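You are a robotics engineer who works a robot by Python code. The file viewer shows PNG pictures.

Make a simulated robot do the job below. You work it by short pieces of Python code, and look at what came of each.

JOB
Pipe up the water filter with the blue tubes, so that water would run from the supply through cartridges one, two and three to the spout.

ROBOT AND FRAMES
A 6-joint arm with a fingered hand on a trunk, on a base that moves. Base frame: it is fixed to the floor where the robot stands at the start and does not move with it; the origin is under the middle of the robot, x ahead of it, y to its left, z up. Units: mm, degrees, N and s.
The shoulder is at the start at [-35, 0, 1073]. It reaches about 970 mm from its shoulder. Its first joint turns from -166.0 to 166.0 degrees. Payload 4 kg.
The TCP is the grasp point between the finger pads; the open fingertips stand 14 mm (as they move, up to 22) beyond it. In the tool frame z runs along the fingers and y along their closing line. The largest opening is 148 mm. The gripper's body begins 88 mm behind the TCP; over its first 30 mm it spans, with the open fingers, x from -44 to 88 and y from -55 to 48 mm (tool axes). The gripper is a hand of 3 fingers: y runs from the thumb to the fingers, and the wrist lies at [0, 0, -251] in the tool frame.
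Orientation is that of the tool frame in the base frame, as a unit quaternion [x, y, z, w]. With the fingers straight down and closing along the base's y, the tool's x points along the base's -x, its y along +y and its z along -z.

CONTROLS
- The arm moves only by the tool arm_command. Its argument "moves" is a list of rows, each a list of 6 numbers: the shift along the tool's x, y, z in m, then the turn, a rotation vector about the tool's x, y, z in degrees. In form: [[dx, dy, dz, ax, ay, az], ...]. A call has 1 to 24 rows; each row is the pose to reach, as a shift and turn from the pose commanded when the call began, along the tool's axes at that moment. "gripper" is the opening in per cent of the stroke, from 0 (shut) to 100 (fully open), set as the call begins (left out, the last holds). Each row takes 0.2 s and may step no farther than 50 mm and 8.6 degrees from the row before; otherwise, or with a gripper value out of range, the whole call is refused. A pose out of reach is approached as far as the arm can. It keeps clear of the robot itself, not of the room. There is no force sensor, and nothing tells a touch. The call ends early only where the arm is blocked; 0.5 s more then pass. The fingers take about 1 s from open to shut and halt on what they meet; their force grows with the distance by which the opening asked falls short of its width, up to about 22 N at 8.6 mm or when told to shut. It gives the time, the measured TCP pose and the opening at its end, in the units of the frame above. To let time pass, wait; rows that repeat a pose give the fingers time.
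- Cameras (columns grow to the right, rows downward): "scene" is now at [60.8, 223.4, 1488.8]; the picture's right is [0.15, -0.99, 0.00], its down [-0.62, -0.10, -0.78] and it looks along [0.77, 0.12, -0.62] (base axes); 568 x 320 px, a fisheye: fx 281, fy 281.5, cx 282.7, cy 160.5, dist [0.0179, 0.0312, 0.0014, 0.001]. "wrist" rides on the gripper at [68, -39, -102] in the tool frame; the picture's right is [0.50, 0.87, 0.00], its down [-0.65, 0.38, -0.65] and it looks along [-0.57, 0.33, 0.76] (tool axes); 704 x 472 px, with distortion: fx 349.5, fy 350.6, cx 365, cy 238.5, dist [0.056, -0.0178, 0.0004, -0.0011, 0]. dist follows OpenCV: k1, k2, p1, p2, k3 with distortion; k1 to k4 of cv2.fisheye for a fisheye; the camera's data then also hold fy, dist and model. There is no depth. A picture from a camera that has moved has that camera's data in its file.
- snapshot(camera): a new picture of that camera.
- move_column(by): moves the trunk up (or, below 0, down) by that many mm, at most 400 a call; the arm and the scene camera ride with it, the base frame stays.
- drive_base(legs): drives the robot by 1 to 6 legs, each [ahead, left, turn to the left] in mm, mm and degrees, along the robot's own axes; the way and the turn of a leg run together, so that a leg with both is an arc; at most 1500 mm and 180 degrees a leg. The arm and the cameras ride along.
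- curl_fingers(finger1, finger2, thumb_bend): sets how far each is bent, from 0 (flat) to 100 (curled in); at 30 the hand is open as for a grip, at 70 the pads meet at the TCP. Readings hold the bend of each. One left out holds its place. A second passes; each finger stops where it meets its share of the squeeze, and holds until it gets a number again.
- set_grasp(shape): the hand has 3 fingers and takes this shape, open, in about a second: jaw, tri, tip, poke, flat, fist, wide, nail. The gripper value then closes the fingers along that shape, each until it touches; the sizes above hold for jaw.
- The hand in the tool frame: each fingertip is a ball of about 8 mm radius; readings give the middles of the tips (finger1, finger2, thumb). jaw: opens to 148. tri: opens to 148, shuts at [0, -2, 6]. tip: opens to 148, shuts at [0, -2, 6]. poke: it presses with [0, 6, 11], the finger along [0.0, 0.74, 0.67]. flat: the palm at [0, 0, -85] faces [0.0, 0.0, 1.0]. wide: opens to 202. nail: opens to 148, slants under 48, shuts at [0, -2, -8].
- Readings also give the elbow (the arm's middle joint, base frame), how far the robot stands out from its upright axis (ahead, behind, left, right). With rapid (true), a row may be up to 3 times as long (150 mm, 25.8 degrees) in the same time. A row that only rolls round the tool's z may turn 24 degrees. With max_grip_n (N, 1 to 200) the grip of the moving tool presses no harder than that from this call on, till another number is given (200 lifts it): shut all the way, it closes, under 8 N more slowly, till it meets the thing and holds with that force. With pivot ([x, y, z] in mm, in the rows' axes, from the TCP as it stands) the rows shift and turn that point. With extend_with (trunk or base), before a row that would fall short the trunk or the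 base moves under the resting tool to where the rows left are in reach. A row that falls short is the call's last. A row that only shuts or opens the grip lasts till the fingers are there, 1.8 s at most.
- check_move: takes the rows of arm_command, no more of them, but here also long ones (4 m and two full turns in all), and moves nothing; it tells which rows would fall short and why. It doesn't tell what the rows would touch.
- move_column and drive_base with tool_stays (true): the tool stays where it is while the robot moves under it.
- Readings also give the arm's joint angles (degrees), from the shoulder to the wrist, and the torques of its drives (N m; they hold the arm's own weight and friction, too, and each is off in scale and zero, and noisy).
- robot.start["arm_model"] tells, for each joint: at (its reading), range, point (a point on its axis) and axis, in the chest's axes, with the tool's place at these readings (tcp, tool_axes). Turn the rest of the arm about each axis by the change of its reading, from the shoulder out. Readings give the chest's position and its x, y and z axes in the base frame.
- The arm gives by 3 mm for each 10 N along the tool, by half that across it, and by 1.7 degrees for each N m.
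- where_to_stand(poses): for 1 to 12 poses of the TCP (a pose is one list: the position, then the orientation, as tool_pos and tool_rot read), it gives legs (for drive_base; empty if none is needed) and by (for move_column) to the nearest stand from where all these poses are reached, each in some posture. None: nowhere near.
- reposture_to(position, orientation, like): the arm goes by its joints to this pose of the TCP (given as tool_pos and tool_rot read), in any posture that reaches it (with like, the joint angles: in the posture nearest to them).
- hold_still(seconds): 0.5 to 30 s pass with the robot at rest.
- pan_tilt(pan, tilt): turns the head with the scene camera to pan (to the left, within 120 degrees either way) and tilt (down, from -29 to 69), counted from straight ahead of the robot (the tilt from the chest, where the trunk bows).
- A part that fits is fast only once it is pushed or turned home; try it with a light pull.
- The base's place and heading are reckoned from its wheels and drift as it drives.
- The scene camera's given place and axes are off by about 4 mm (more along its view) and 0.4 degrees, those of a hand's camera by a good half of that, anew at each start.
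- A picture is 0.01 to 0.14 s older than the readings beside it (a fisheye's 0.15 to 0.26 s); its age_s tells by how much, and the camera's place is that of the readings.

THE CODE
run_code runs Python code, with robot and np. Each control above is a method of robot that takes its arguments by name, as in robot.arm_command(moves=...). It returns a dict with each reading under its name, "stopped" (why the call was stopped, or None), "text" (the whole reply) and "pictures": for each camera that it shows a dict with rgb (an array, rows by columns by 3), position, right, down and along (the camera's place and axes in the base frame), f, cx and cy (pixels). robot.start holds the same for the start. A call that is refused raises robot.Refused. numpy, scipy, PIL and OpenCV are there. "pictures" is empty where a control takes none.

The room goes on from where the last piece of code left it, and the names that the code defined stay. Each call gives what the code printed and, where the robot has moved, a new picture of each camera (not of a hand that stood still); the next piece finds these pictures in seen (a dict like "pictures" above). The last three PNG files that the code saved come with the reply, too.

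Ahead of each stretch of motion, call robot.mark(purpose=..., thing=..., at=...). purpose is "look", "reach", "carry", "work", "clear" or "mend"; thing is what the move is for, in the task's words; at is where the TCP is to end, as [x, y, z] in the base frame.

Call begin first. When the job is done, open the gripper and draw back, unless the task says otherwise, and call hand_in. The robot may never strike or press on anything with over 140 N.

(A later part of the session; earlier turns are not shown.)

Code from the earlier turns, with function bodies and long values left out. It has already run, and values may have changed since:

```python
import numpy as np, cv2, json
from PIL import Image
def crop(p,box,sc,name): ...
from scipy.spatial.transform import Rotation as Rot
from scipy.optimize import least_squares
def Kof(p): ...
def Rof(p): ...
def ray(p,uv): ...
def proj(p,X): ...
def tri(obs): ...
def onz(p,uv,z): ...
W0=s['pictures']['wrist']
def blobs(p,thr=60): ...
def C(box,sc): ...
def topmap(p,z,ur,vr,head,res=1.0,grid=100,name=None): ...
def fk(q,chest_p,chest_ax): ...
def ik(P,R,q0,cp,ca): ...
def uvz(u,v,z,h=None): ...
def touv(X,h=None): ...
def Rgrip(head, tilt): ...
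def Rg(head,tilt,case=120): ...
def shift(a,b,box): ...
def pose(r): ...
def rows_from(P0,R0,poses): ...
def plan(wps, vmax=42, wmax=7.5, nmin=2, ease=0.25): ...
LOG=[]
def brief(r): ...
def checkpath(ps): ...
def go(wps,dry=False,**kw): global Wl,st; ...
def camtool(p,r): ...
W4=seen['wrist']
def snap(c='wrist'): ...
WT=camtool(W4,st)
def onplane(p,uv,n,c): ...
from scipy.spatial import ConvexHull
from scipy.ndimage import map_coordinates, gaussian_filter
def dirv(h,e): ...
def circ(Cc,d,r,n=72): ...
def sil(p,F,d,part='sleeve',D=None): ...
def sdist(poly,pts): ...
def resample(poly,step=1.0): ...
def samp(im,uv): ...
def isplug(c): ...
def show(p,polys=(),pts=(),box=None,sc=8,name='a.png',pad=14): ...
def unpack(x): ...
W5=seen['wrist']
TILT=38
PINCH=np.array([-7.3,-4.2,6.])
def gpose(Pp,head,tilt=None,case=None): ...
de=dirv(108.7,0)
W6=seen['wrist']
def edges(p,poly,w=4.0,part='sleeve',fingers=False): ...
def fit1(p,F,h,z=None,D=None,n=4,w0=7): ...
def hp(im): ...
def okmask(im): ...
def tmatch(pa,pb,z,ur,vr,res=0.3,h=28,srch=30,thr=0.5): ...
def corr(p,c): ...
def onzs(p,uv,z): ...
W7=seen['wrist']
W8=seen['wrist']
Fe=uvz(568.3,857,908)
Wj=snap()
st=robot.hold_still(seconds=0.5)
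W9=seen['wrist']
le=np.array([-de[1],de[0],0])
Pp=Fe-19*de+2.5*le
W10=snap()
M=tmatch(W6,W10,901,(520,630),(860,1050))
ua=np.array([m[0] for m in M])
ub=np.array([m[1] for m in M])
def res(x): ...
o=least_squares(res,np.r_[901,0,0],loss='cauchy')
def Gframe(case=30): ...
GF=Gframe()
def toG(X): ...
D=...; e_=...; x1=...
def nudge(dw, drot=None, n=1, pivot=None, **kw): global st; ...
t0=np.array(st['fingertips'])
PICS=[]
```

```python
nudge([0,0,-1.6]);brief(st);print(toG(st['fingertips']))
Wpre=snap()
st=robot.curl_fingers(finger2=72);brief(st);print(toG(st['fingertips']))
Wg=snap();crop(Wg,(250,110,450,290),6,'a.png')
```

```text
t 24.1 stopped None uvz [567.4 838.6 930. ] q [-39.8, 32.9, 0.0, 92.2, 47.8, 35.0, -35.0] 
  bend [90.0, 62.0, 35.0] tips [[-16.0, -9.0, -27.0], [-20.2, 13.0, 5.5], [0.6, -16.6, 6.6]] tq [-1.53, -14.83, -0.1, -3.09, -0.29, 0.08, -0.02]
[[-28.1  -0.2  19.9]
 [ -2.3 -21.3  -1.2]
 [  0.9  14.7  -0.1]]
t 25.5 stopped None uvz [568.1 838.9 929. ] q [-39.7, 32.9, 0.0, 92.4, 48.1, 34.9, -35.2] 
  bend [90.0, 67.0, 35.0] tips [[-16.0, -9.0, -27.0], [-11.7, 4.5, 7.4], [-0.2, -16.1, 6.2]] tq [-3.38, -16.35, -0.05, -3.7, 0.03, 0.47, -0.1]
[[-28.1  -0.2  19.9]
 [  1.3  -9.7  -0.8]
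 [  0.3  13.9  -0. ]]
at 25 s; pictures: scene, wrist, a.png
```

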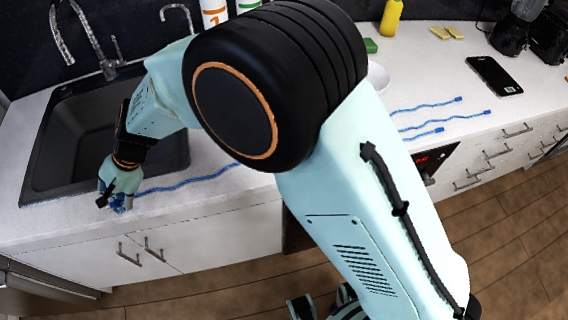

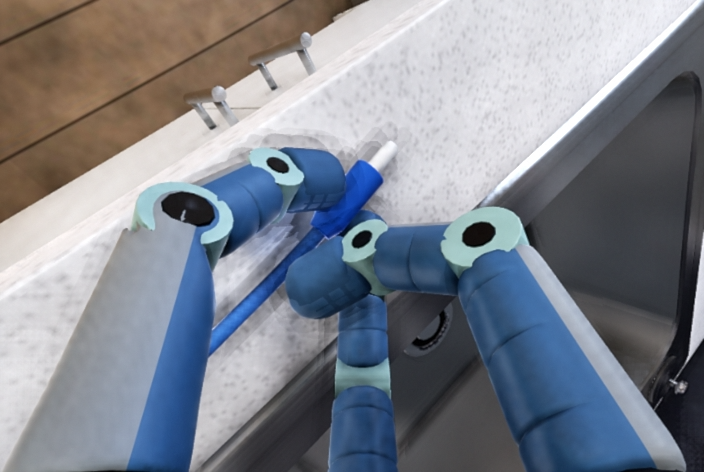

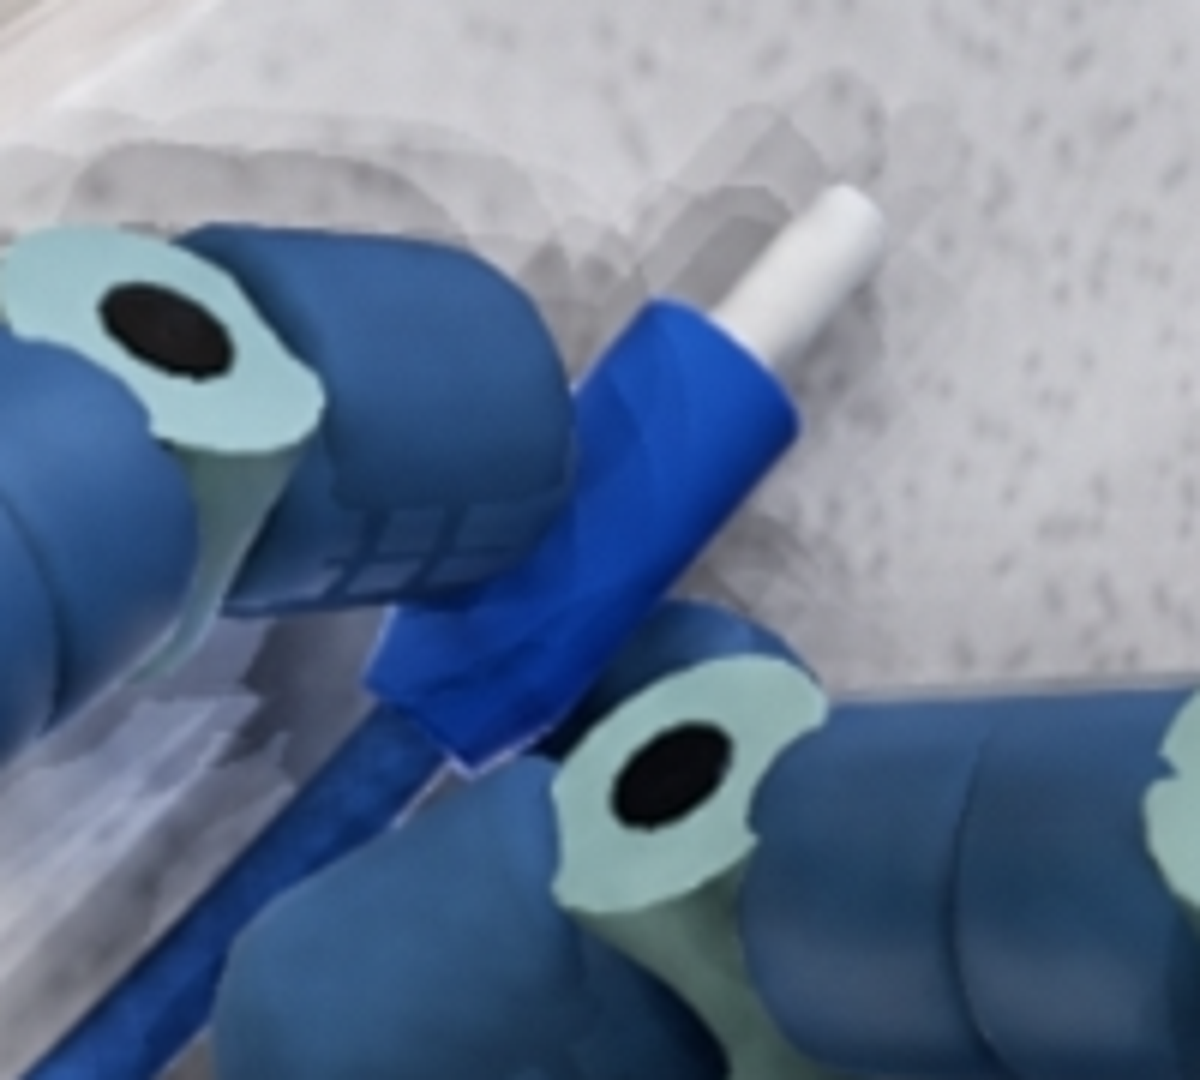

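```python
DIM=dict(r=6.5,L=25.4,Lt=6.5,rt=4.45,tip=14.8,rtip=2.95)
def inhand(p,x0=None,name='a.png',r_=None,w0=5,verbose=True):
    # plug in the pinch frame: front face centre (fwd,left,up), yaw (left +), pitch (up +)
    q=dict(WT,rgb=p['rgb']);x=np.array([20,0,-3,3,0.]) if x0 is None else np.array(x0,float)
    FD=lambda x:(PINCH+GF@x[:3],GF@dirv(x[3],x[4]))
    for it in range(6):
        F,d=FD(x);w=w0 if it<3 else 2.5
        e_=edges(q,sil(q,F,d),w);t_=edges(q,sil(q,F,d,'tip'),min(w,3),'tip') if it>2 else np.zeros((0,2))
        if len(t_): t_=t_[np.linalg.norm(t_-proj(q,F+DIM['tip']*d),axis=1)<7]
        def res(x):
            F,d=FD(x);return np.r_[sdist(sil(q,F,d),e_),0.3*sdist(sil(q,F,d,'tip'),t_) if len(t_) else []]
        o=least_squares(res,x,loss='soft_l1',f_scale=0.25);x=o.x
    F,d=FD(x)
    if name: show(q,[sil(q,F,d),sil(q,F,d,'tip')],[e_,t_],name=name,pad=22,sc=7)
    sd=np.sqrt(np.diag(np.linalg.inv(o.jac.T@o.jac)))*0.4
    if verbose: print('inhand',np.round(x,2).tolist(),'sd',sd.round(2).tolist(),'n',len(e_),len(t_),'rms',np.std(o.fun).round(2),'tip',toG(F+DIM['tip']*d))
    return x
xp=inhand(Wpre,[19,0,-3,0,0],name=None);xg=inhand(Wg,[21,3,-3,6,0],name='b.png')
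robot.mark(purpose="carry",thing="first blue tube's end, to the spout's IN",at=list(uvz(885,591,965)))
nudge([0,0,45],n=5);brief(st);print(toG(st['fingertips']))
Wl=snap();xl=inhand(Wl,xg)
```

```text
inhand [19.01, 0.39, -4.4, -0.4, -0.61] sd [0.14, 0.19, 0.32, 0.49, 0.86] n 128 20 rms 0.32 tip [33.8  0.3 -4.6]
inhand [20.44, 6.12, -2.7, 5.12, -1.45] sd [0.16, 0.18, 0.33, 0.45, 0.79] n 116 22 rms 0.34 tip [35.2  7.4 -3.1]
t 27.0 stopped None uvz [569.4 841.3 970.5] q [-40.4, 29.4, 0.0, 90.6, 42.7, 38.4, -28.2] 
  bend [90.0, 66.0, 35.0] tips [[-16.0, -9.0, -27.0], [-12.8, 0.1, 10.2], [-0.2, -16.1, 6.2]] tq [-2.34, -19.22, -0.2, -7.03, 0.48, 0.04, -0.13]
[[-28.1  -0.2  19.9]
 [  0.5  -6.5  -4.9]
 [  0.3  13.9  -0. ]]
inhand [20.81, 5.87, -8.48, -0.42, 11.9] sd [0.07, 0.12, 0.24, 0.47, 0.81] n 111 17 rms 0.21 tip [35.3  5.8 -5.4]
at 27 s; pictures: scene, wrist, b.png, a.png
```

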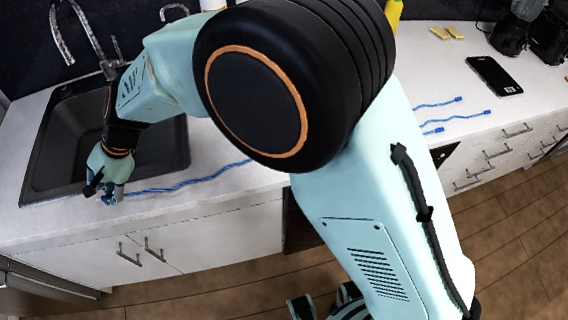

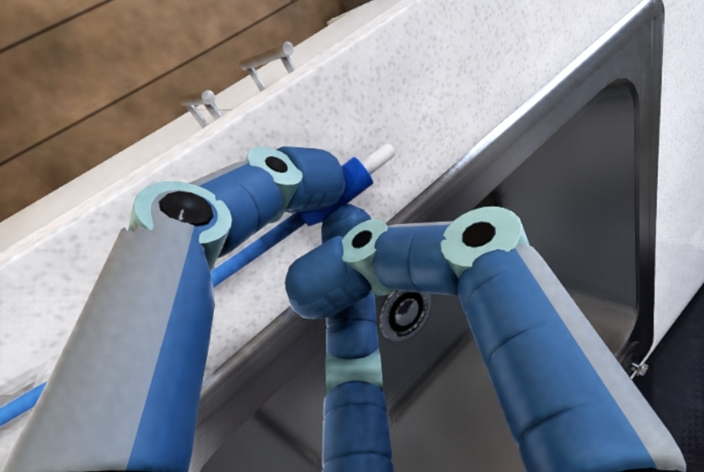

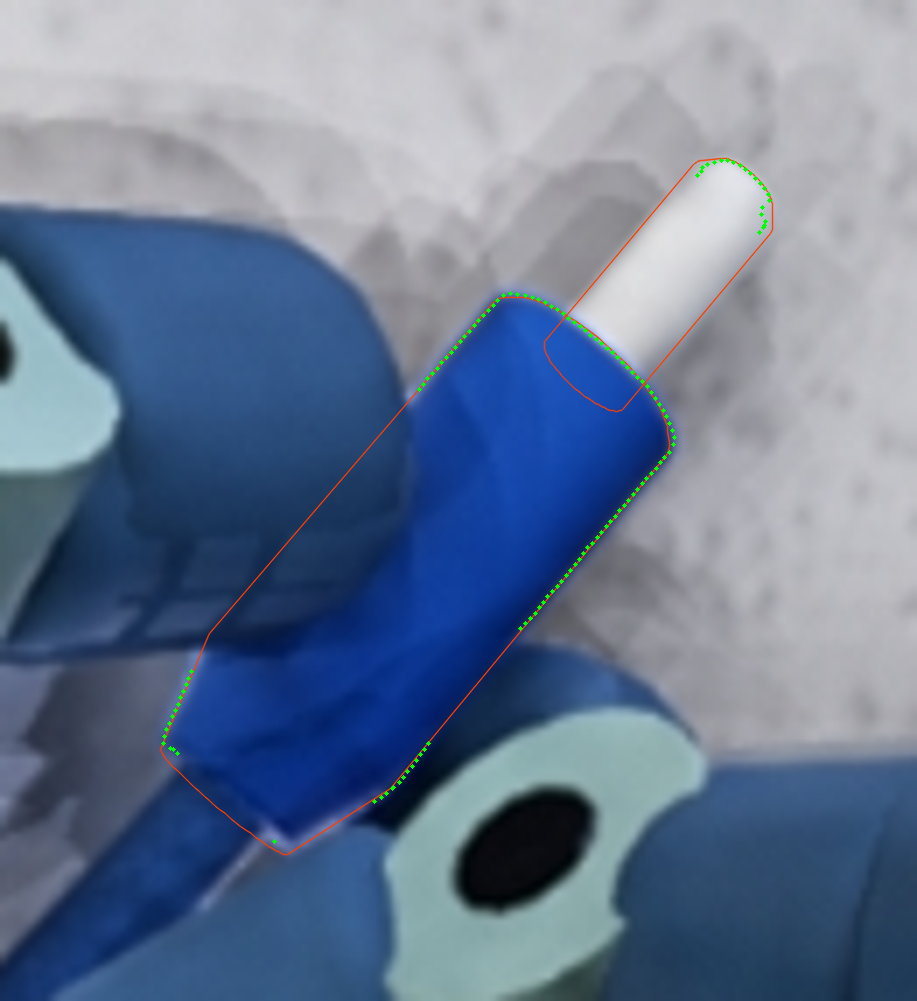

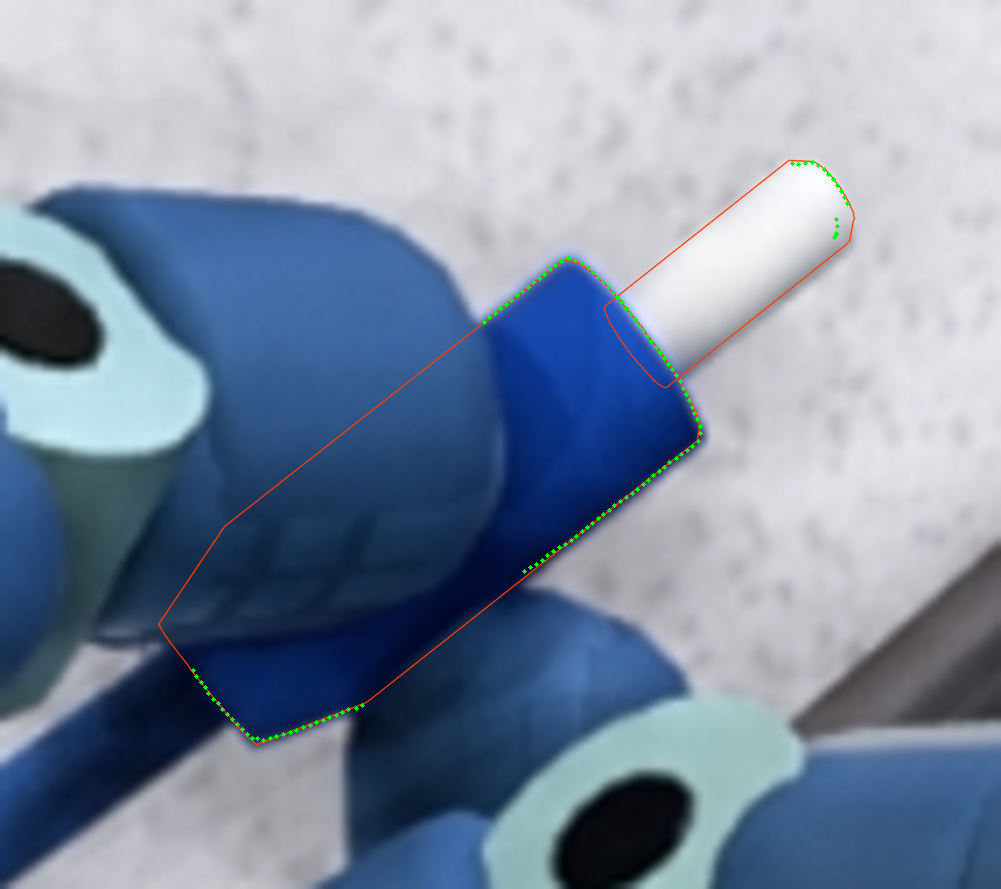

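```python
st=robot.hold_still(seconds=1.0);brief(st);print(toG(st['fingertips']),st['opening'])
Wl2=snap();xl=inhand(Wl2,xl,name=None)
def ball(c,r=8): 
    d=c-WT['position'];return proj(WT,circ(c,d/np.linalg.norm(d),r))
ims=[show(p,[ball(np.array(t)) for t in tips],box=(250,125,430,330),sc=4,name=None)[0] for p,tips in [(Wj,[[12.6,7.9,5.9],[-13.2,8.2,6.1],[-0.1,-15.1,5.5]]),(Wg,[[-16,-9,-27],[-11.7,4.5,7.4],[-0.2,-16.1,6.2]]),(Wl2,st['fingertips'])]]
Image.fromarray(np.hstack(ims)).save('a.png')
crop(snap('scene'),(60,130,260,230),7,'b.png')
```

```text
t 28.1 stopped None uvz [569.4 841.3 970.2] q [-40.3, 29.4, 0.0, 90.6, 42.8, 38.4, -28.3] 
  bend [90.0, 65.0, 35.0] tips [[-16.0, -9.0, -27.0], [-12.7, -1.2, 11.1], [-0.4, -17.9, 7.0]] tq [-2.5, -19.71, -0.18, -6.87, 0.4, 0.04, -0.07]
[[-28.1  -0.2  19.9]
 [  0.6  -5.3  -6. ]
 [ -0.1  15.3  -1.3]] 23.4
inhand [20.88, 6.47, -10.07, -1.39, 11.19] sd [0.09, 0.12, 0.24, 0.45, 0.78] n 101 19 rms 0.21 tip [35.4  6.1 -7.2]
at 28 s; pictures: scene, wrist, b.png
```

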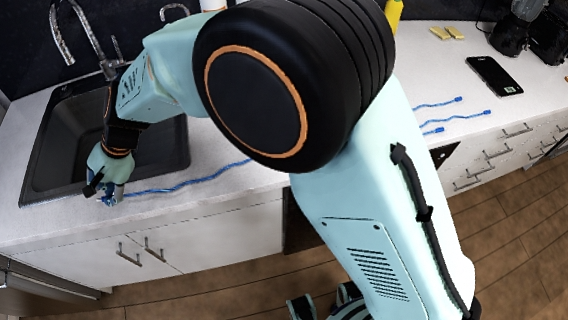

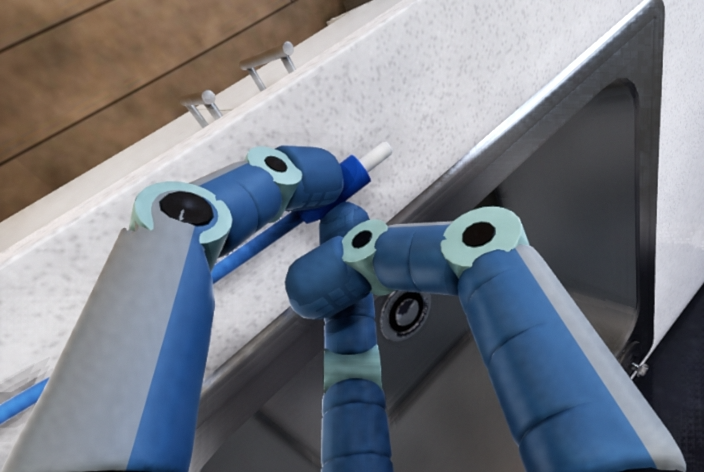

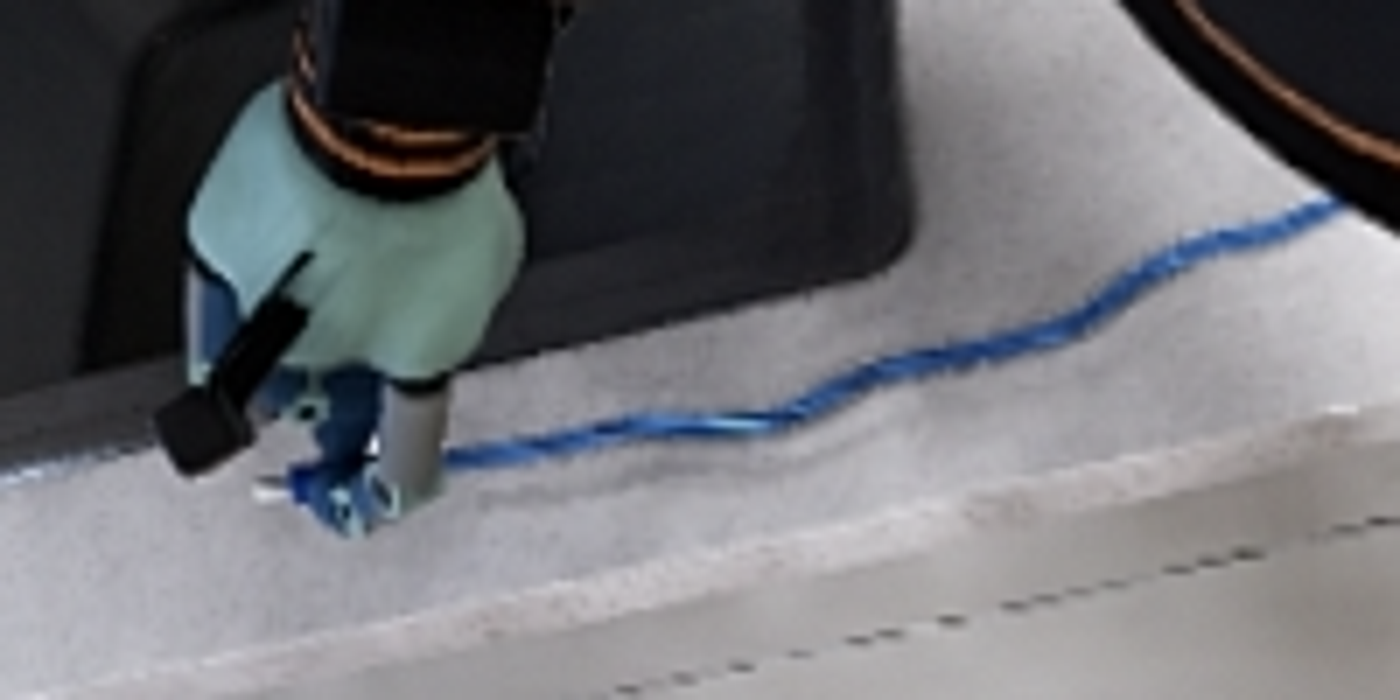

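View /workdir/runs/start0/a.png

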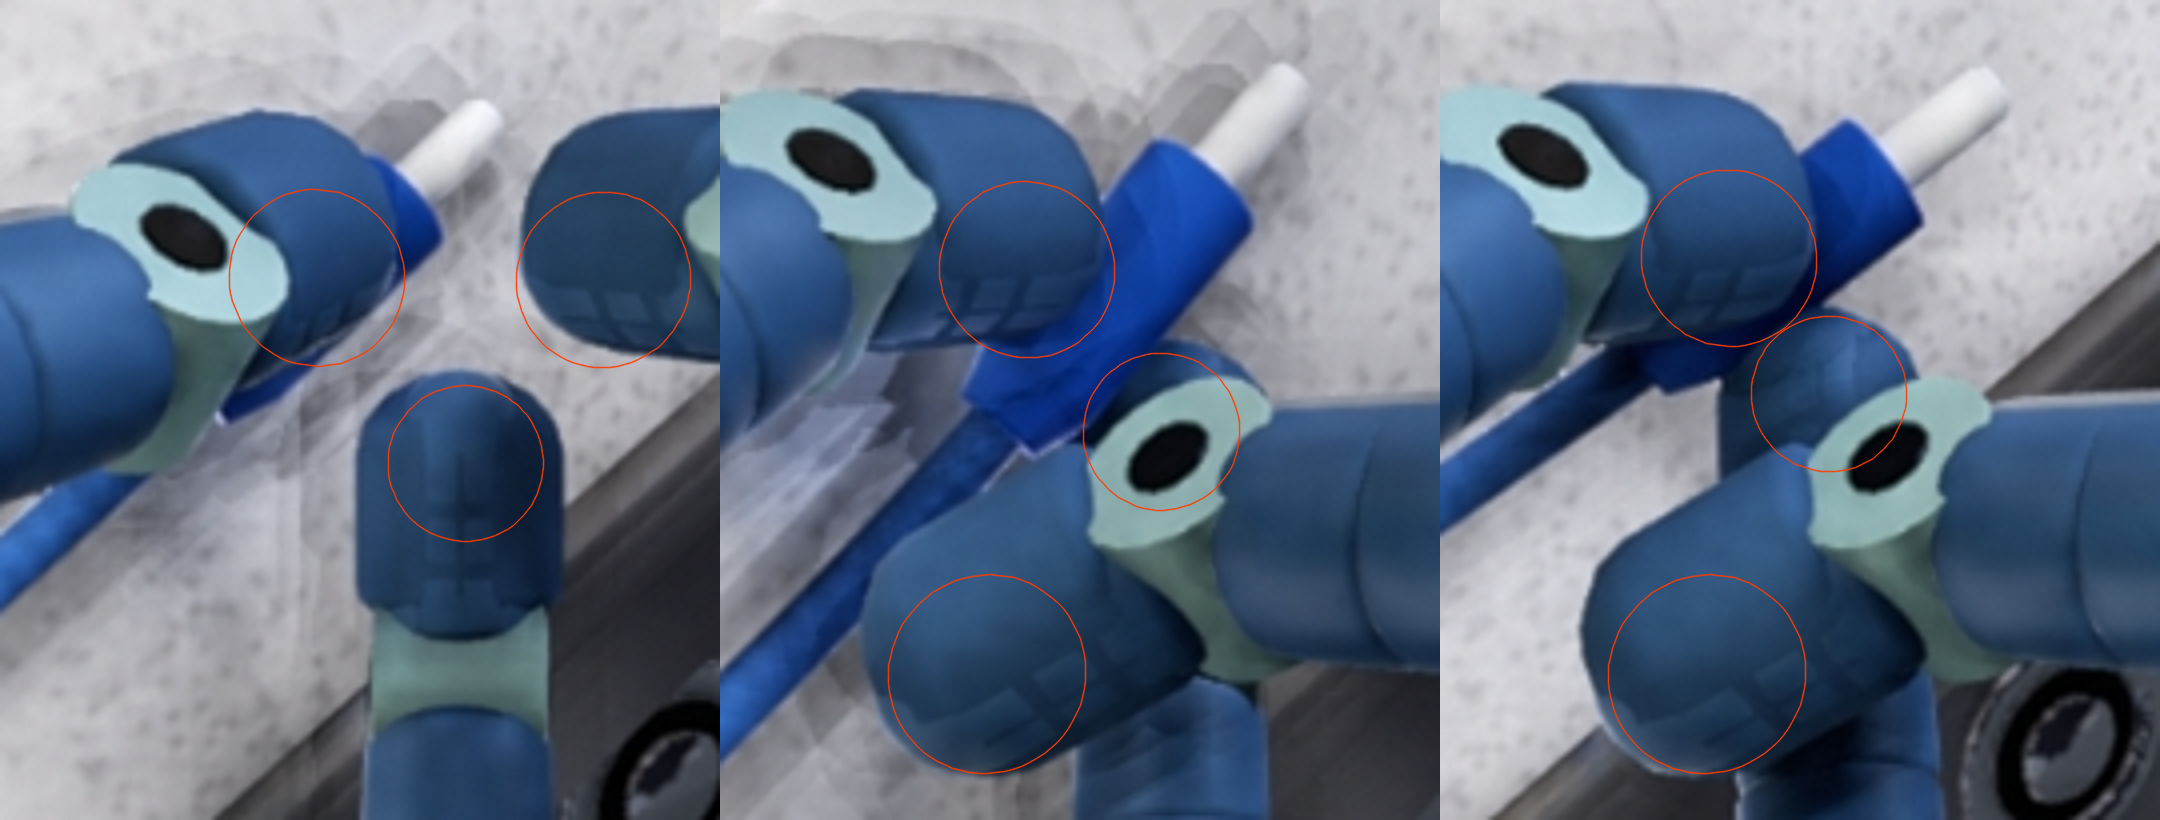

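```python
views={'W4':W4,'W6':W6,'W9':W9,'W10':W10,'P0':PICS[0],'Wpre':Wpre,'Wg':Wg,'Wl':Wl}
ZT=905
sol={}
for k,p in views.items():
    if k=='W6': print(k,touv(p['position']));continue
    M=tmatch(W6,p,ZT,(520,630),(860,1080),thr=0.7)
    X=onzs(W6,np.array([m[0] for m in M]),ZT);ub=np.array([m[1] for m in M])
    o=least_squares(lambda c:(proj(corr(p,c),X)-ub).ravel(),np.zeros(6),loss='cauchy',f_scale=0.2)
    q=corr(p,o.x);sol[k]=q
    print(k,len(M),'meas',touv(p['position']-W6['position']),'vis',touv(q['position']-W6['position']),'rot',o.x[3:].round(2).tolist(),np.median(np.abs(o.fun)).round(2))
```

```text
W4 132 meas [ 42.  -70.5 -27.8] vis [ 42.1 -69.5 -26. ] rot [-0.24, 0.06, -0.09] 0.05
W6 [ 505.8  805.7 1058.2]
W9 183 meas [-0.5 -5.8 -7.2] vis [-0.8 -5.5 -6. ] rot [-0.09, 0.08, 0.08] 0.03
W10 160 meas [ -3.   -4.  -20.8] vis [ -3.   -4.2 -22.6] rot [-0.06, -0.03, -0.02] 0.03
P0 166 meas [ -1.8  -4.5 -25.3] vis [ -2.9  -4.8 -24.8] rot [-0.02, 0.14, 0.01] 0.03
Wpre 158 meas [ -3.1  -5.7 -24.1] vis [ -3.7  -5.3 -24.4] rot [-0.02, 0.01, -0.11] 0.03
Wg 162 meas [ -3.3  -6.5 -25.4] vis [ -3.4  -6.1 -25.6] rot [-0.03, 0.09, 0.05] 0.03
Wl 170 meas [-3.3 -4.4 17.9] vis [-3.1 -3.9 20.5] rot [-0.01, 0.0, -0.02] 0.03
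at 28 s; pictures: none, as the robot has not moved
```

```python
def disc(p,uv,rad=22):
    im=p['rgb'].astype(float);x0,y0=int(uv[0]),int(uv[1])
    g=im[...,1];sub=g[max(y0-rad,0):y0+rad,max(x0-2*rad,0):x0+2*rad];ox,oy=max(x0-2*rad,0),max(y0-rad,0)
    sub=cv2.resize(sub,None,fx=4,fy=4,interpolation=cv2.INTER_CUBIC)
    m=(sub<105).astype(np.uint8);n,lab=cv2.connectedComponents(m);ys,xs=np.nonzero(m);k=np.argmin((xs-(x0-ox)*4-12)**2+(ys-(y0-oy)*4)**2)
    c=max(cv2.findContours((lab==lab[ys[k],xs[k]]).astype(np.uint8),cv2.RETR_EXTERNAL,cv2.CHAIN_APPROX_NONE)[0],key=len)
    e=cv2.fitEllipse(cv2.convexHull(c));return (np.array(e[0])+.5)/4-.5+[ox,oy],np.array(e[1])/4
OBS=[('f',W0,(683,191),(652,90),[71,41.6,6.3]),('t',W0,(38,186),(68,86),[.1,-81.9,5.6]),('f',W4,(606,199),(503,145),[28.7,15.9,6]),('t',W4,(108,193),(246,163),[.4,-31.9,5.8]),
('f',W5,(501,223),(389,213),[-8.7,-4.9,-15.5]),('f',W6,(471,238),(350,255),[-16.6,-9.8,-36.2]),('t',W6,(127,193),(223,141),[.4,-31.9,5.8]),('t',W7,(153,200),(271,170),[.1,-15,-1]),('t',W8,(77,189),(212,146),[.7,-32.9,-1.5]),
('f',Wj,(540,211),(447,169),[12.6,7.9,5.9]),('t',Wj,(177,205),(296,184),[-.1,-15.1,5.5]),('f',W9,(478,234),(364,238),[-16.6,-9,-26.3]),('t',W9,(180,207),(283,172),[.6,-16.6,6.6]),('t',W10,(188,209),(280,166),[.6,-16.6,6.6])]
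DD=[]
for f,p,a,b,t in OBS:
    (ca,sa),(cb,sb)=disc(p,a,30),disc(p,b);DD.append((f,ca,cb,np.array(t,float),sa,sb));print(f,ca,sa,cb,sb)
WN=dict(WT,position=np.array([68.6,-39.5,-102.5]))
def links(x):
    q=corr(WN,x[:6]);out=[]
    for f,ca,cb,t,sa,sb in DD:
        n,rd=(np.array([.5,-.866,0]),np.array([.866,.5,0])) if f=='f' else (np.array([1.,0,0]),np.array([0,-1.,0]))
        k1=onplane(q,ca,n,x[6]);k2=onplane(q,cb,n,x[7]);out.append([k1@rd,k1[2],k2@rd,k2[2],t@rd,t[2]])
    return np.array(out)
def res(x):
    o=links(x);wt=np.array([0.3 if i==0 else 1 for i in range(len(o))])
    return np.r_[wt*(np.hypot(o[:,0]-x[11],o[:,1]-x[12])-x[8])/0.3,wt*(np.hypot(*(o[:,:2]-o[:,2:4]).T)-x[9])/0.3,(np.hypot(*(o[:,2:4]-o[:,4:]).T)-x[10])/0.5,x[:2]/2,x[2]/4,x[3:6]/0.25,(x[6:8]-[11,10])/2,(x[11]-36)/2,(x[12]+92)/6]
o=least_squares(res,np.r_[np.zeros(6),10,9,58,36,23,36,-96],loss='soft_l1');print(np.round(o.x,2).tolist(),'\n',np.sqrt(np.diag(np.linalg.inv(o.jac.T@o.jac))).round(2).tolist());print(o.fun);print(links(o.x));xc=o.x
```

```text
f [689.6 191.4] [31.5 60.8] [651.1  90.9] [16.9 40.2]
t [ 43.  190.3] [47.8 90.7] [71.9 87.2] [17.6 41.7]
f [606.7 198.1] [28.8 49.8] [502.2 145.4] [14.6 28.2]
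t [110.3 197.6] [46.4 75.2] [245.2 162.7] [14.9 26.9]
f [501. 224.] [24.6 37.1] [388.9 212. ] [14.3 23.5]
f [470.9 237.1] [23.9 34.4] [349.6 254.5] [14.7 24. ]
t [128.1 198.3] [41.3 71.1] [222.8 141. ] [14.1 27.6]
t [156.  205.4] [43.2 67.8] [270.8 169.6] [13.9 25.1]
t [ 81.7 193.3] [45.4 82.1] [212.4 145.8] [15.2 29. ]
f [539.4 211.7] [25.6 40.5] [446.3 169. ] [13.3 24.2]
t [179.7 210.7] [43.  60.5] [295.7 184. ] [13.8 24. ]
f [478.1 234. ] [23.8 34.9] [362.  237.7] [13.9 23.2]
t [181.5 207.5] [34.4 57.3] [283.3 171.3] [13.1 24.1]
t [191.3 214.6] [42.6 61.7] [279.4 166. ] [13.2 24.1]
[-0.11, 0.66, 5.62, 0.02, 0.04, -0.08, 10.0, 9.51, 55.27, 34.1, 23.22, 37.38, -95.22] 
 [0.49, 0.94, 1.91, 0.24, 0.23, 0.13, 1.37, 1.35, 4.32, 0.88, 0.93, 1.29, 4.33]
[-0.2  0.2  0.3 -0.8  0.5 -0.1  0.9 -1.   0.1  0.7 -0.9 -0.3  2.6 -1.7 -0.2  0.4 -0.2  0.2  0.2  0.1 -0.3  0.1 -0.5  0.   0.3 -0.3 -1.3  1.3  0.7 -1.6 -0.9
 -0.2  0.8 -3.6  0.5  0.6 -2.7  0.5  0.3  0.8  0.2 -0.1 -0.1  0.3  1.4  0.1  0.2 -0.3 -0.5 -0.2  0.7 -0.5]
[[ 67.3 -48.9  78.8 -17.   82.3   6.3]
 [ 66.8 -48.4  79.8 -16.7  81.9   5.6]
 [ 57.6 -43.7  47.9 -11.1  32.8   6. ]
 [ 59.  -44.6  42.  -15.   31.9   5.8]
 [ 39.3 -39.8  13.5 -17.4 -10.  -15.5]
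 [ 32.7 -40.2   0.7 -28.4 -19.3 -36.2]
 [ 56.8 -43.2  49.3 -10.   31.9   5.8]
 [ 52.4 -42.3  35.4 -12.7  15.   -1. ]
 [ 62.7 -46.   50.6 -14.3  32.9  -1.5]
 [ 46.9 -40.6  32.4  -9.7  14.9   5.9]
 [ 48.4 -41.3  27.9 -14.   15.1   5.5]
 [ 34.3 -40.1   4.6 -23.5 -18.9 -26.3]
 [ 48.5 -40.3  32.1 -10.8  16.6   6.6]
 [ 46.3 -41.2  33.6  -9.1  16.6   6.6]]
at 28 s; pictures: none, as the robot has not moved
```

```python
CAL=np.array([-0.1,0.7,6.0,0,0,0])
WT0=dict(WN);WT=corr(WT0,CAL)
DIM=dict(r=6.4,L=25.0,Lt=6.4,rt=4.4,tip=14.6,rtip=2.9)
xl=inhand(seen['wrist'],[21.5,4,-13,-1,11],name=None)
# commanded pose, kept by myself: the readings are noisier than the arm
P,R=pose(st);CMD=[np.mean([pose(LOG[-1])[0],P],0)+[0,0,1.0],Rg(13+95.8,38,30)]
print(np.degrees(Rot.from_matrix(R@CMD[1].T).as_rotvec()))
def go(wps,dry=False,**kw):
    global st,CMD
    pk={k:kw.pop(k) for k in('vmax','wmax','nmin') if k in kw}
    ps=plan([tuple(CMD)]+wps,**pk)
    o=checkpath(ps)
    if dry: return ps
    assert o[:,-1].max()<3,'reach'
    k=int(np.ceil(len(ps)/24));m=int(np.ceil(len(ps)/k))
    for i in range(k):
        ch=ps[i*m:(i+1)*m]
        st=robot.arm_command(moves=rows_from(CMD[0],CMD[1],ch),**kw);CMD=list(ch[-1]);LOG.append(st);ERR.append(np.r_[pose(st)[0]-CMD[0],np.degrees(Rot.from_matrix(pose(st)[1]@CMD[1].T).as_rotvec())])
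        if st['stopped']: print('STOPPED',st['text']);break
    brief(st);print('  err',touv(ERR[-1][:3]),ERR[-1][3:].round(2).tolist(),'G tips',toG(st['fingertips']).round(1).tolist())
    return st
ERR=[]
def pinch_now(): return CMD[0]+CMD[1]@PINCH
print(touv(pinch_now()))
go([gpose(uvz(650,770,985),13+62,42)],vmax=25,wmax=5)
xl=inhand(snap(),xl)
```

```text
inhand [20.82, 3.66, -12.76, -1.2, 11.49] sd [0.08, 0.12, 0.24, 0.45, 0.78] n 103 17 rms 0.19 tip [35.1  3.4 -9.9]
[ 0.1 -0.1 -0.4]
[569.7 838.3 961.4]
n 9 qmin [-39.9  22.1   0.   90.5  42.9  17.9 -27.5   0. ] qmax [-35.5  29.2   0.  100.4  49.4  38.  -12.5   0. ] end [-35.5  22.1   0.  100.4  49.3  17.9 -12.5   0. ]
t 30.3 stopped None uvz [648.9 770.4 996.2] q [-35.6, 21.6, 0.0, 101.5, 51.0, 17.3, -13.9] 
  bend [90.0, 68.0, 35.0] tips [[-16.0, -9.0, -27.0], [-10.9, -4.4, 9.4], [-0.3, -13.7, 6.5]] tq [-2.07, -18.16, -0.04, -6.89, 0.13, -0.13, -0.05]
  err [-2.1 -1.6  1.1] [0.13, 0.07, -0.42] G tips [[-28.1, -0.2, 19.9], [-0.4, -1.6, -4.7], [1.3, 11.7, 0.4]]
inhand [19.17, 20.27, 0.94, 19.28, -0.71] sd [2.55, 4.51, 10.94, 19.83, 42.68] n 16 0 rms 0.89 tip [32.9 25.1  0.8]
at 30 s; pictures: scene, wrist, a.png
```

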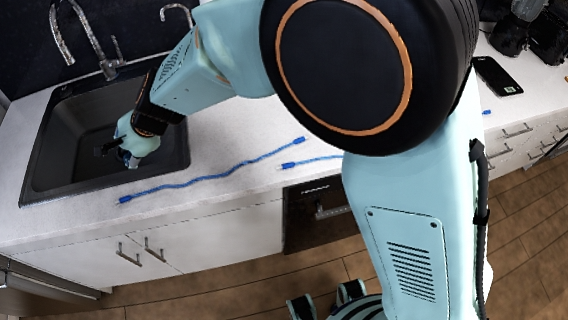

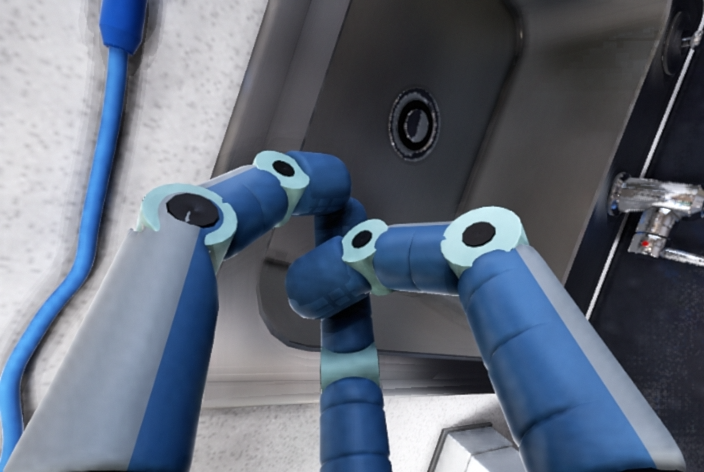

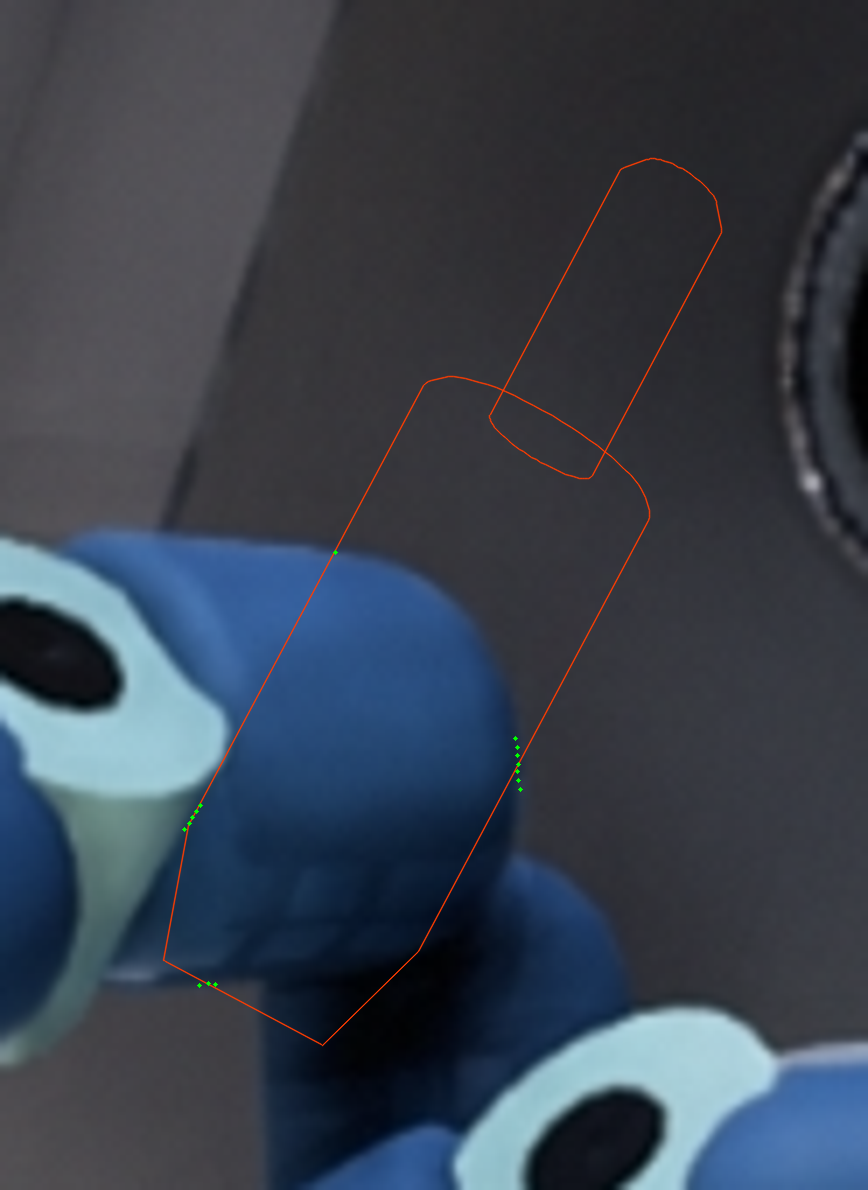

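```python
W11=seen['wrist'];S11=seen['scene']
xc[:6]=CAL;LK=links(np.r_[CAL,10,9.5]);print(LK)
def dframe(f,k2,tip):
    rd={'f':np.array([.866,.5,0]),'t':np.array([0,-1.,0]),'g':np.array([-.866,.5,0])}[f];ez=np.array([0,0,1.])
    a=(tip[0]-k2[0])*rd+(tip[1]-k2[1])*ez;a/=np.linalg.norm(a);w=np.cross(rd,ez);dors=np.cross(w,a)
    if dors@(rd+ez)<0 and tip[1]>k2[1]: dors=-dors
    if tip[1]<=k2[1] and dors[2]<0: dors=-dors
    return k2[0]*rd+k2[1]*ez,np.array([a,dors,w]).T
def tipshape(v,n=36):
    W_,T_,c,a0,a1,m,e,c2,Wm=v;th=np.linspace(0,2*np.pi,n,endpoint=False);P_=[]
    sg=lambda x,p:np.sign(x)*np.abs(x)**p
    P_.append(np.c_[np.full(n,6.),c+T_*sg(np.cos(th),2/e),W_*sg(np.sin(th),2/e)])
    for ph in np.linspace(0,np.pi/2-1e-3,12):
        k=np.cos(ph)**(2/m);kw=np.cos(ph)**(2/Wm);s_=np.sin(ph)**(2/m)
        P_.append(np.c_[np.full(n,a0+(a1-a0)*s_),c+c2*(1-k)+k*T_*sg(np.cos(th),2/e),kw*W_*sg(np.sin(th),2/e)])
    return np.vstack(P_)
def tipsil(v,O,A):
    uv=proj(WT,O+tipshape(v)@A.T);return uv[ConvexHull(uv).vertices]
FR=[(p,)+dframe(f,l[2:4],l[4:6]) for (f,p,*_),l in zip(OBS,LK)]
# finger 2, seen from the palm side, has finger 1's posture in W0, W4 and Wj
FR+=[(OBS[i][1],)+dframe('g',LK[i][2:4],LK[i][4:6]) for i in (0,2,9)]
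def tipedges(p,O,A,v,w):
    pts,n=resample(tipsil(v,O,A),1.5);t=np.arange(-w-2,w+2.01,.25);cols=samp(p['rgb'],pts[:,None]+t[None,:,None]*n[:,None]);out=[]
    k2=proj(WT,O+6*A[:,0]);dr=proj(WT,O+20*A[:,0])-k2;dr/=np.linalg.norm(dr)
    for P_,n_,c in zip(pts,n,cols):
        if n_@dr<-0.3: continue
        g=np.gradient(gaussian_filter(c[:,0],1.5));g[np.abs(t)>w]=0;k=g.argmax();ci,co=c[max(k-8,0)],c[min(k+8,len(t)-1)]
        if g[k]<4 or co[0]<120 or abs(co[1]-co[0])>14 or ci[2]-ci[0]<20 or ci[1]>125 or ci[2]>1.9*ci[1]: continue
        out.append(P_+n_*t[k])
    return np.array(out).reshape(-1,2)
v=np.array([10.5,8,1,22,30,2.3,2.5,0,2.3])
for it in range(4):
    EE=[tipedges(p,O,A,v,7 if it<2 else 3) for p,O,A in FR]
    o=least_squares(lambda v:np.concatenate([sdist(tipsil(v,O,A),e_) for (p,O,A),e_ in zip(FR,EE) if len(e_)]),v,loss='soft_l1',f_scale=.5,diff_step=1e-4,bounds=([5,4,-5,8,24,1.2,1.5,-8,1.2],[14,12,6,28,36,6,6,8,6]));v=o.x;print(v.round(2).tolist(),np.std(o.fun))
ims=[]
for i in [0,1,2,3,4,5,6,8,9,14,15,16]:
    p,O,A=FR[i];c=proj(WT,O+18*A[:,0]);h=48 if i>1 else 75;x0=int(np.clip(c[0]-h,0,704-2*h));y0=int(c[1]-h)
    im=show(p,[tipsil(v,O,A)],[EE[i]],box=(x0,y0,x0+2*h,y0+2*h),sc=5,name=None)[0];ims.append(cv2.resize(im,(370,370),interpolation=cv2.INTER_AREA))
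Image.fromarray(np.vstack([np.hstack(ims[i*4:i*4+4]) for i in range(3)])).save('t1.png');VT=v
```

```text
[[ 66.9 -49.   78.3 -17.3  82.3   6.3]
 [ 66.7 -48.3  79.5 -16.7  81.9   5.6]
 [ 57.3 -43.8  47.7 -11.3  32.8   6. ]
 [ 58.8 -44.6  41.8 -15.1  31.9   5.8]
 [ 39.1 -39.9  13.4 -17.5 -10.  -15.5]
 [ 32.5 -40.2   0.6 -28.4 -19.3 -36.2]
 [ 56.6 -43.1  49.1 -10.1  31.9   5.8]
 [ 52.2 -42.3  35.3 -12.8  15.   -1. ]
 [ 62.5 -46.   50.5 -14.3  32.9  -1.5]
 [ 46.6 -40.6  32.3  -9.9  14.9   5.9]
 [ 48.3 -41.3  27.8 -14.2  15.1   5.5]
 [ 34.1 -40.2   4.5 -23.6 -18.9 -26.3]
 [ 48.4 -40.3  32.1 -10.9  16.6   6.6]
 [ 46.2 -41.2  33.6  -9.2  16.6   6.6]]
[10.69, 10.18, 3.2, 22.79, 31.25, 2.6, 1.97, -0.08, 1.2] 1.5221358277055295
[10.54, 10.5, 3.4, 23.68, 31.15, 2.25, 1.95, -1.3, 1.33] 1.369088142684193
[10.49, 10.47, 3.42, 23.79, 31.06, 2.24, 1.97, -1.64, 1.36] 1.1586371676119704
[10.51, 10.48, 3.42, 23.68, 31.06, 2.26, 1.96, -1.46, 1.38] 1.1619799357329064
at 30 s; pictures: t1.png
```

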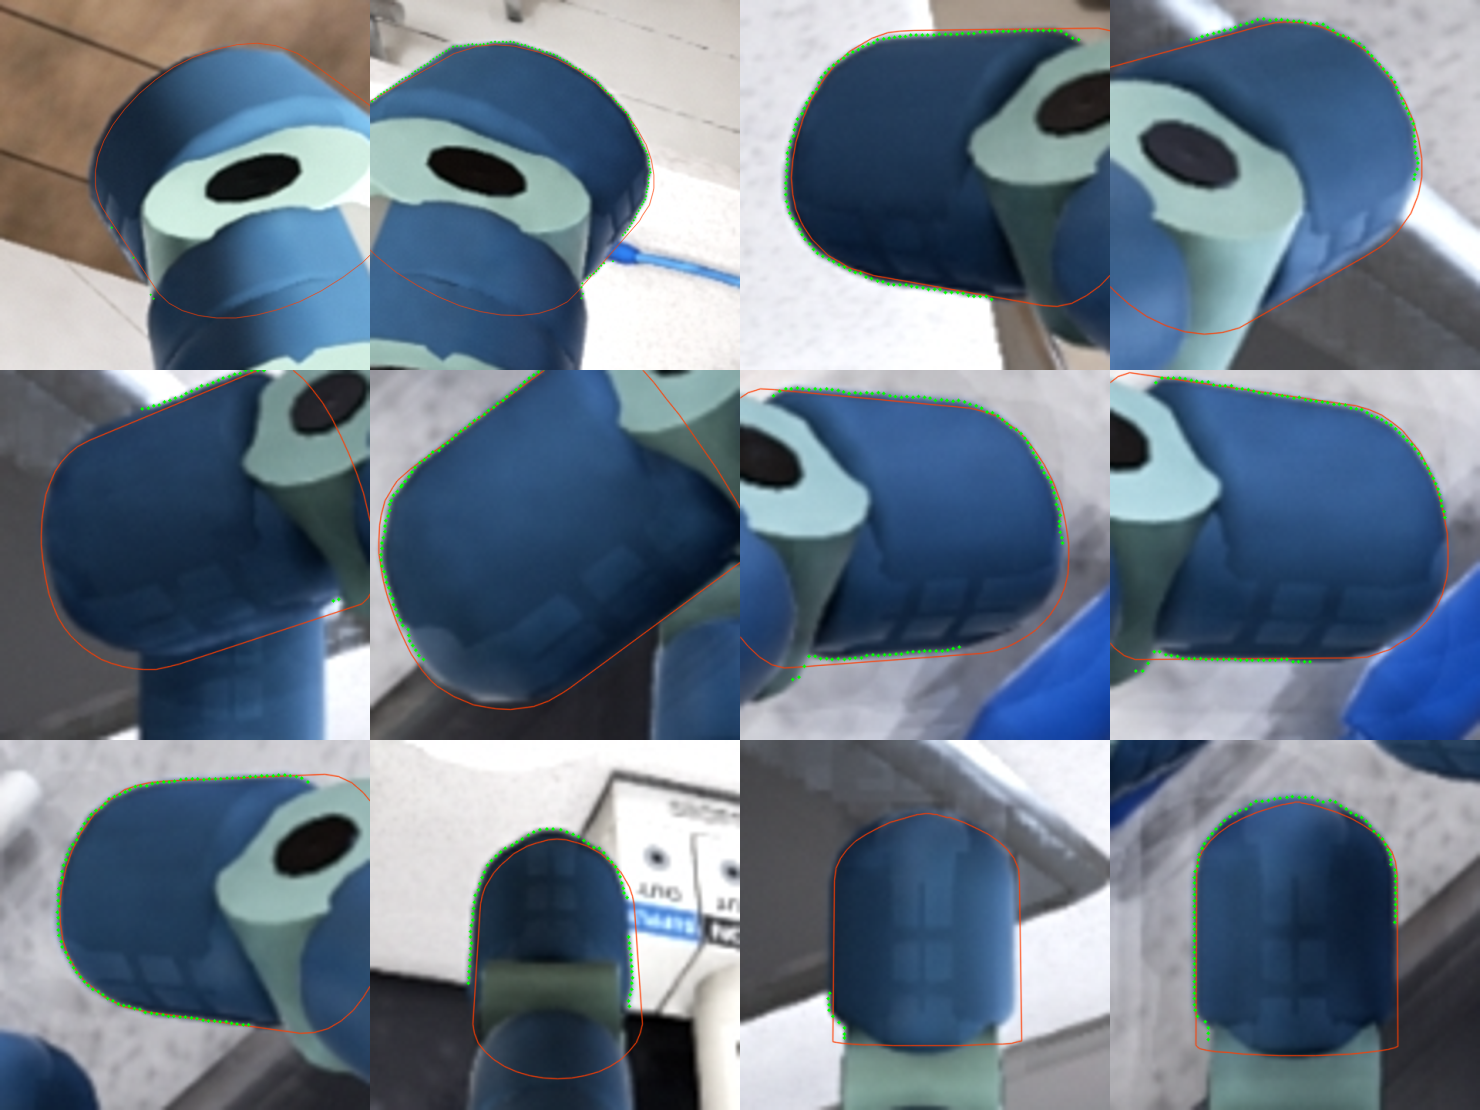

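```python
def wc(p,cmd=None):
    P,R=CMD if cmd is None else cmd;q=dict(WT,rgb=p['rgb']);q['position']=P+R@WT['position']
    for k in('right','down','along'): q[k]=R@WT[k]
    return q
ZP=911.0;ZTAB=904.6
C11=wc(W11);topmap(C11,ZP,(520,680),(680,900),13,res=0.25,grid=20,name='a.png');topmap(S11,ZP-2,(480,760),(350,950),13,res=0.5,grid=50,name='b.png')
def finger_pts(f,rho):
    k2=np.array([rho+17.4-0.13*(rho-15),-9.9-0.08*(rho-15)]);O,A=dframe(f,k2,np.array([rho,6.]));return O+tipshape(VT,72)@A.T
for tilt in (38,45,50,55):
    TILT=tilt;GF=Gframe()
    out=[]
    for rho in (18,15.3):
        g=toG(finger_pts('g',rho));low=g[:,2].min();zc=low+0.3+6.4
        # sleeve centre that just touches finger 2
        ys=np.arange(5,-12,-0.05);dm=[np.hypot(g[:,1]-y,g[:,2]-zc).min() for y in ys];k=np.argmax(np.array(dm)<6.4);j=np.hypot(g[:,1]-ys[k],g[:,2]-zc).argmin()
        out.append((rho,round(low,1),round(ys[k],1),round(g[j,0],1),round(np.degrees(np.arctan2(g[j,2]-zc,ys[k]-g[j,1])))))
    f=toG(finger_pts('f',8));print(tilt,out,'front finger fwd',f[:,0].max().round(1),'low',f[:,2].min().round(1),'at',f[f[:,2].argmin(),0].round(1))
```

```text
38 [(18, np.float64(-13.3), np.float64(-2.4), np.float64(-2.3), 18), (15.3, np.float64(-12.5), np.float64(-0.1), np.float64(-1.3), 19)] front finger fwd 30.3 low 2.1 at 18.9
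45 [(18, np.float64(-13.4), np.float64(-2.3), np.float64(-3.0), 15), (15.3, np.float64(-12.4), np.float64(-0.0), np.float64(-2.1), 16)] front finger fwd 27.0 low 4.2 at 15.1
50 [(18, np.float64(-13.3), np.float64(-2.2), np.float64(-2.5), 13), (15.3, np.float64(-12.3), np.float64(0.0), np.float64(-1.8), 13)] front finger fwd 24.5 low 5.4 at 12.5
55 [(18, np.float64(-13.3), np.float64(-2.2), np.float64(-2.1), 18), (15.3, np.float64(-12.2), np.float64(0.1), np.float64(-1.4), 11)] front finger fwd 23.3 low 6.4 at 10.4
at 30 s; pictures: a.png, b.png
```

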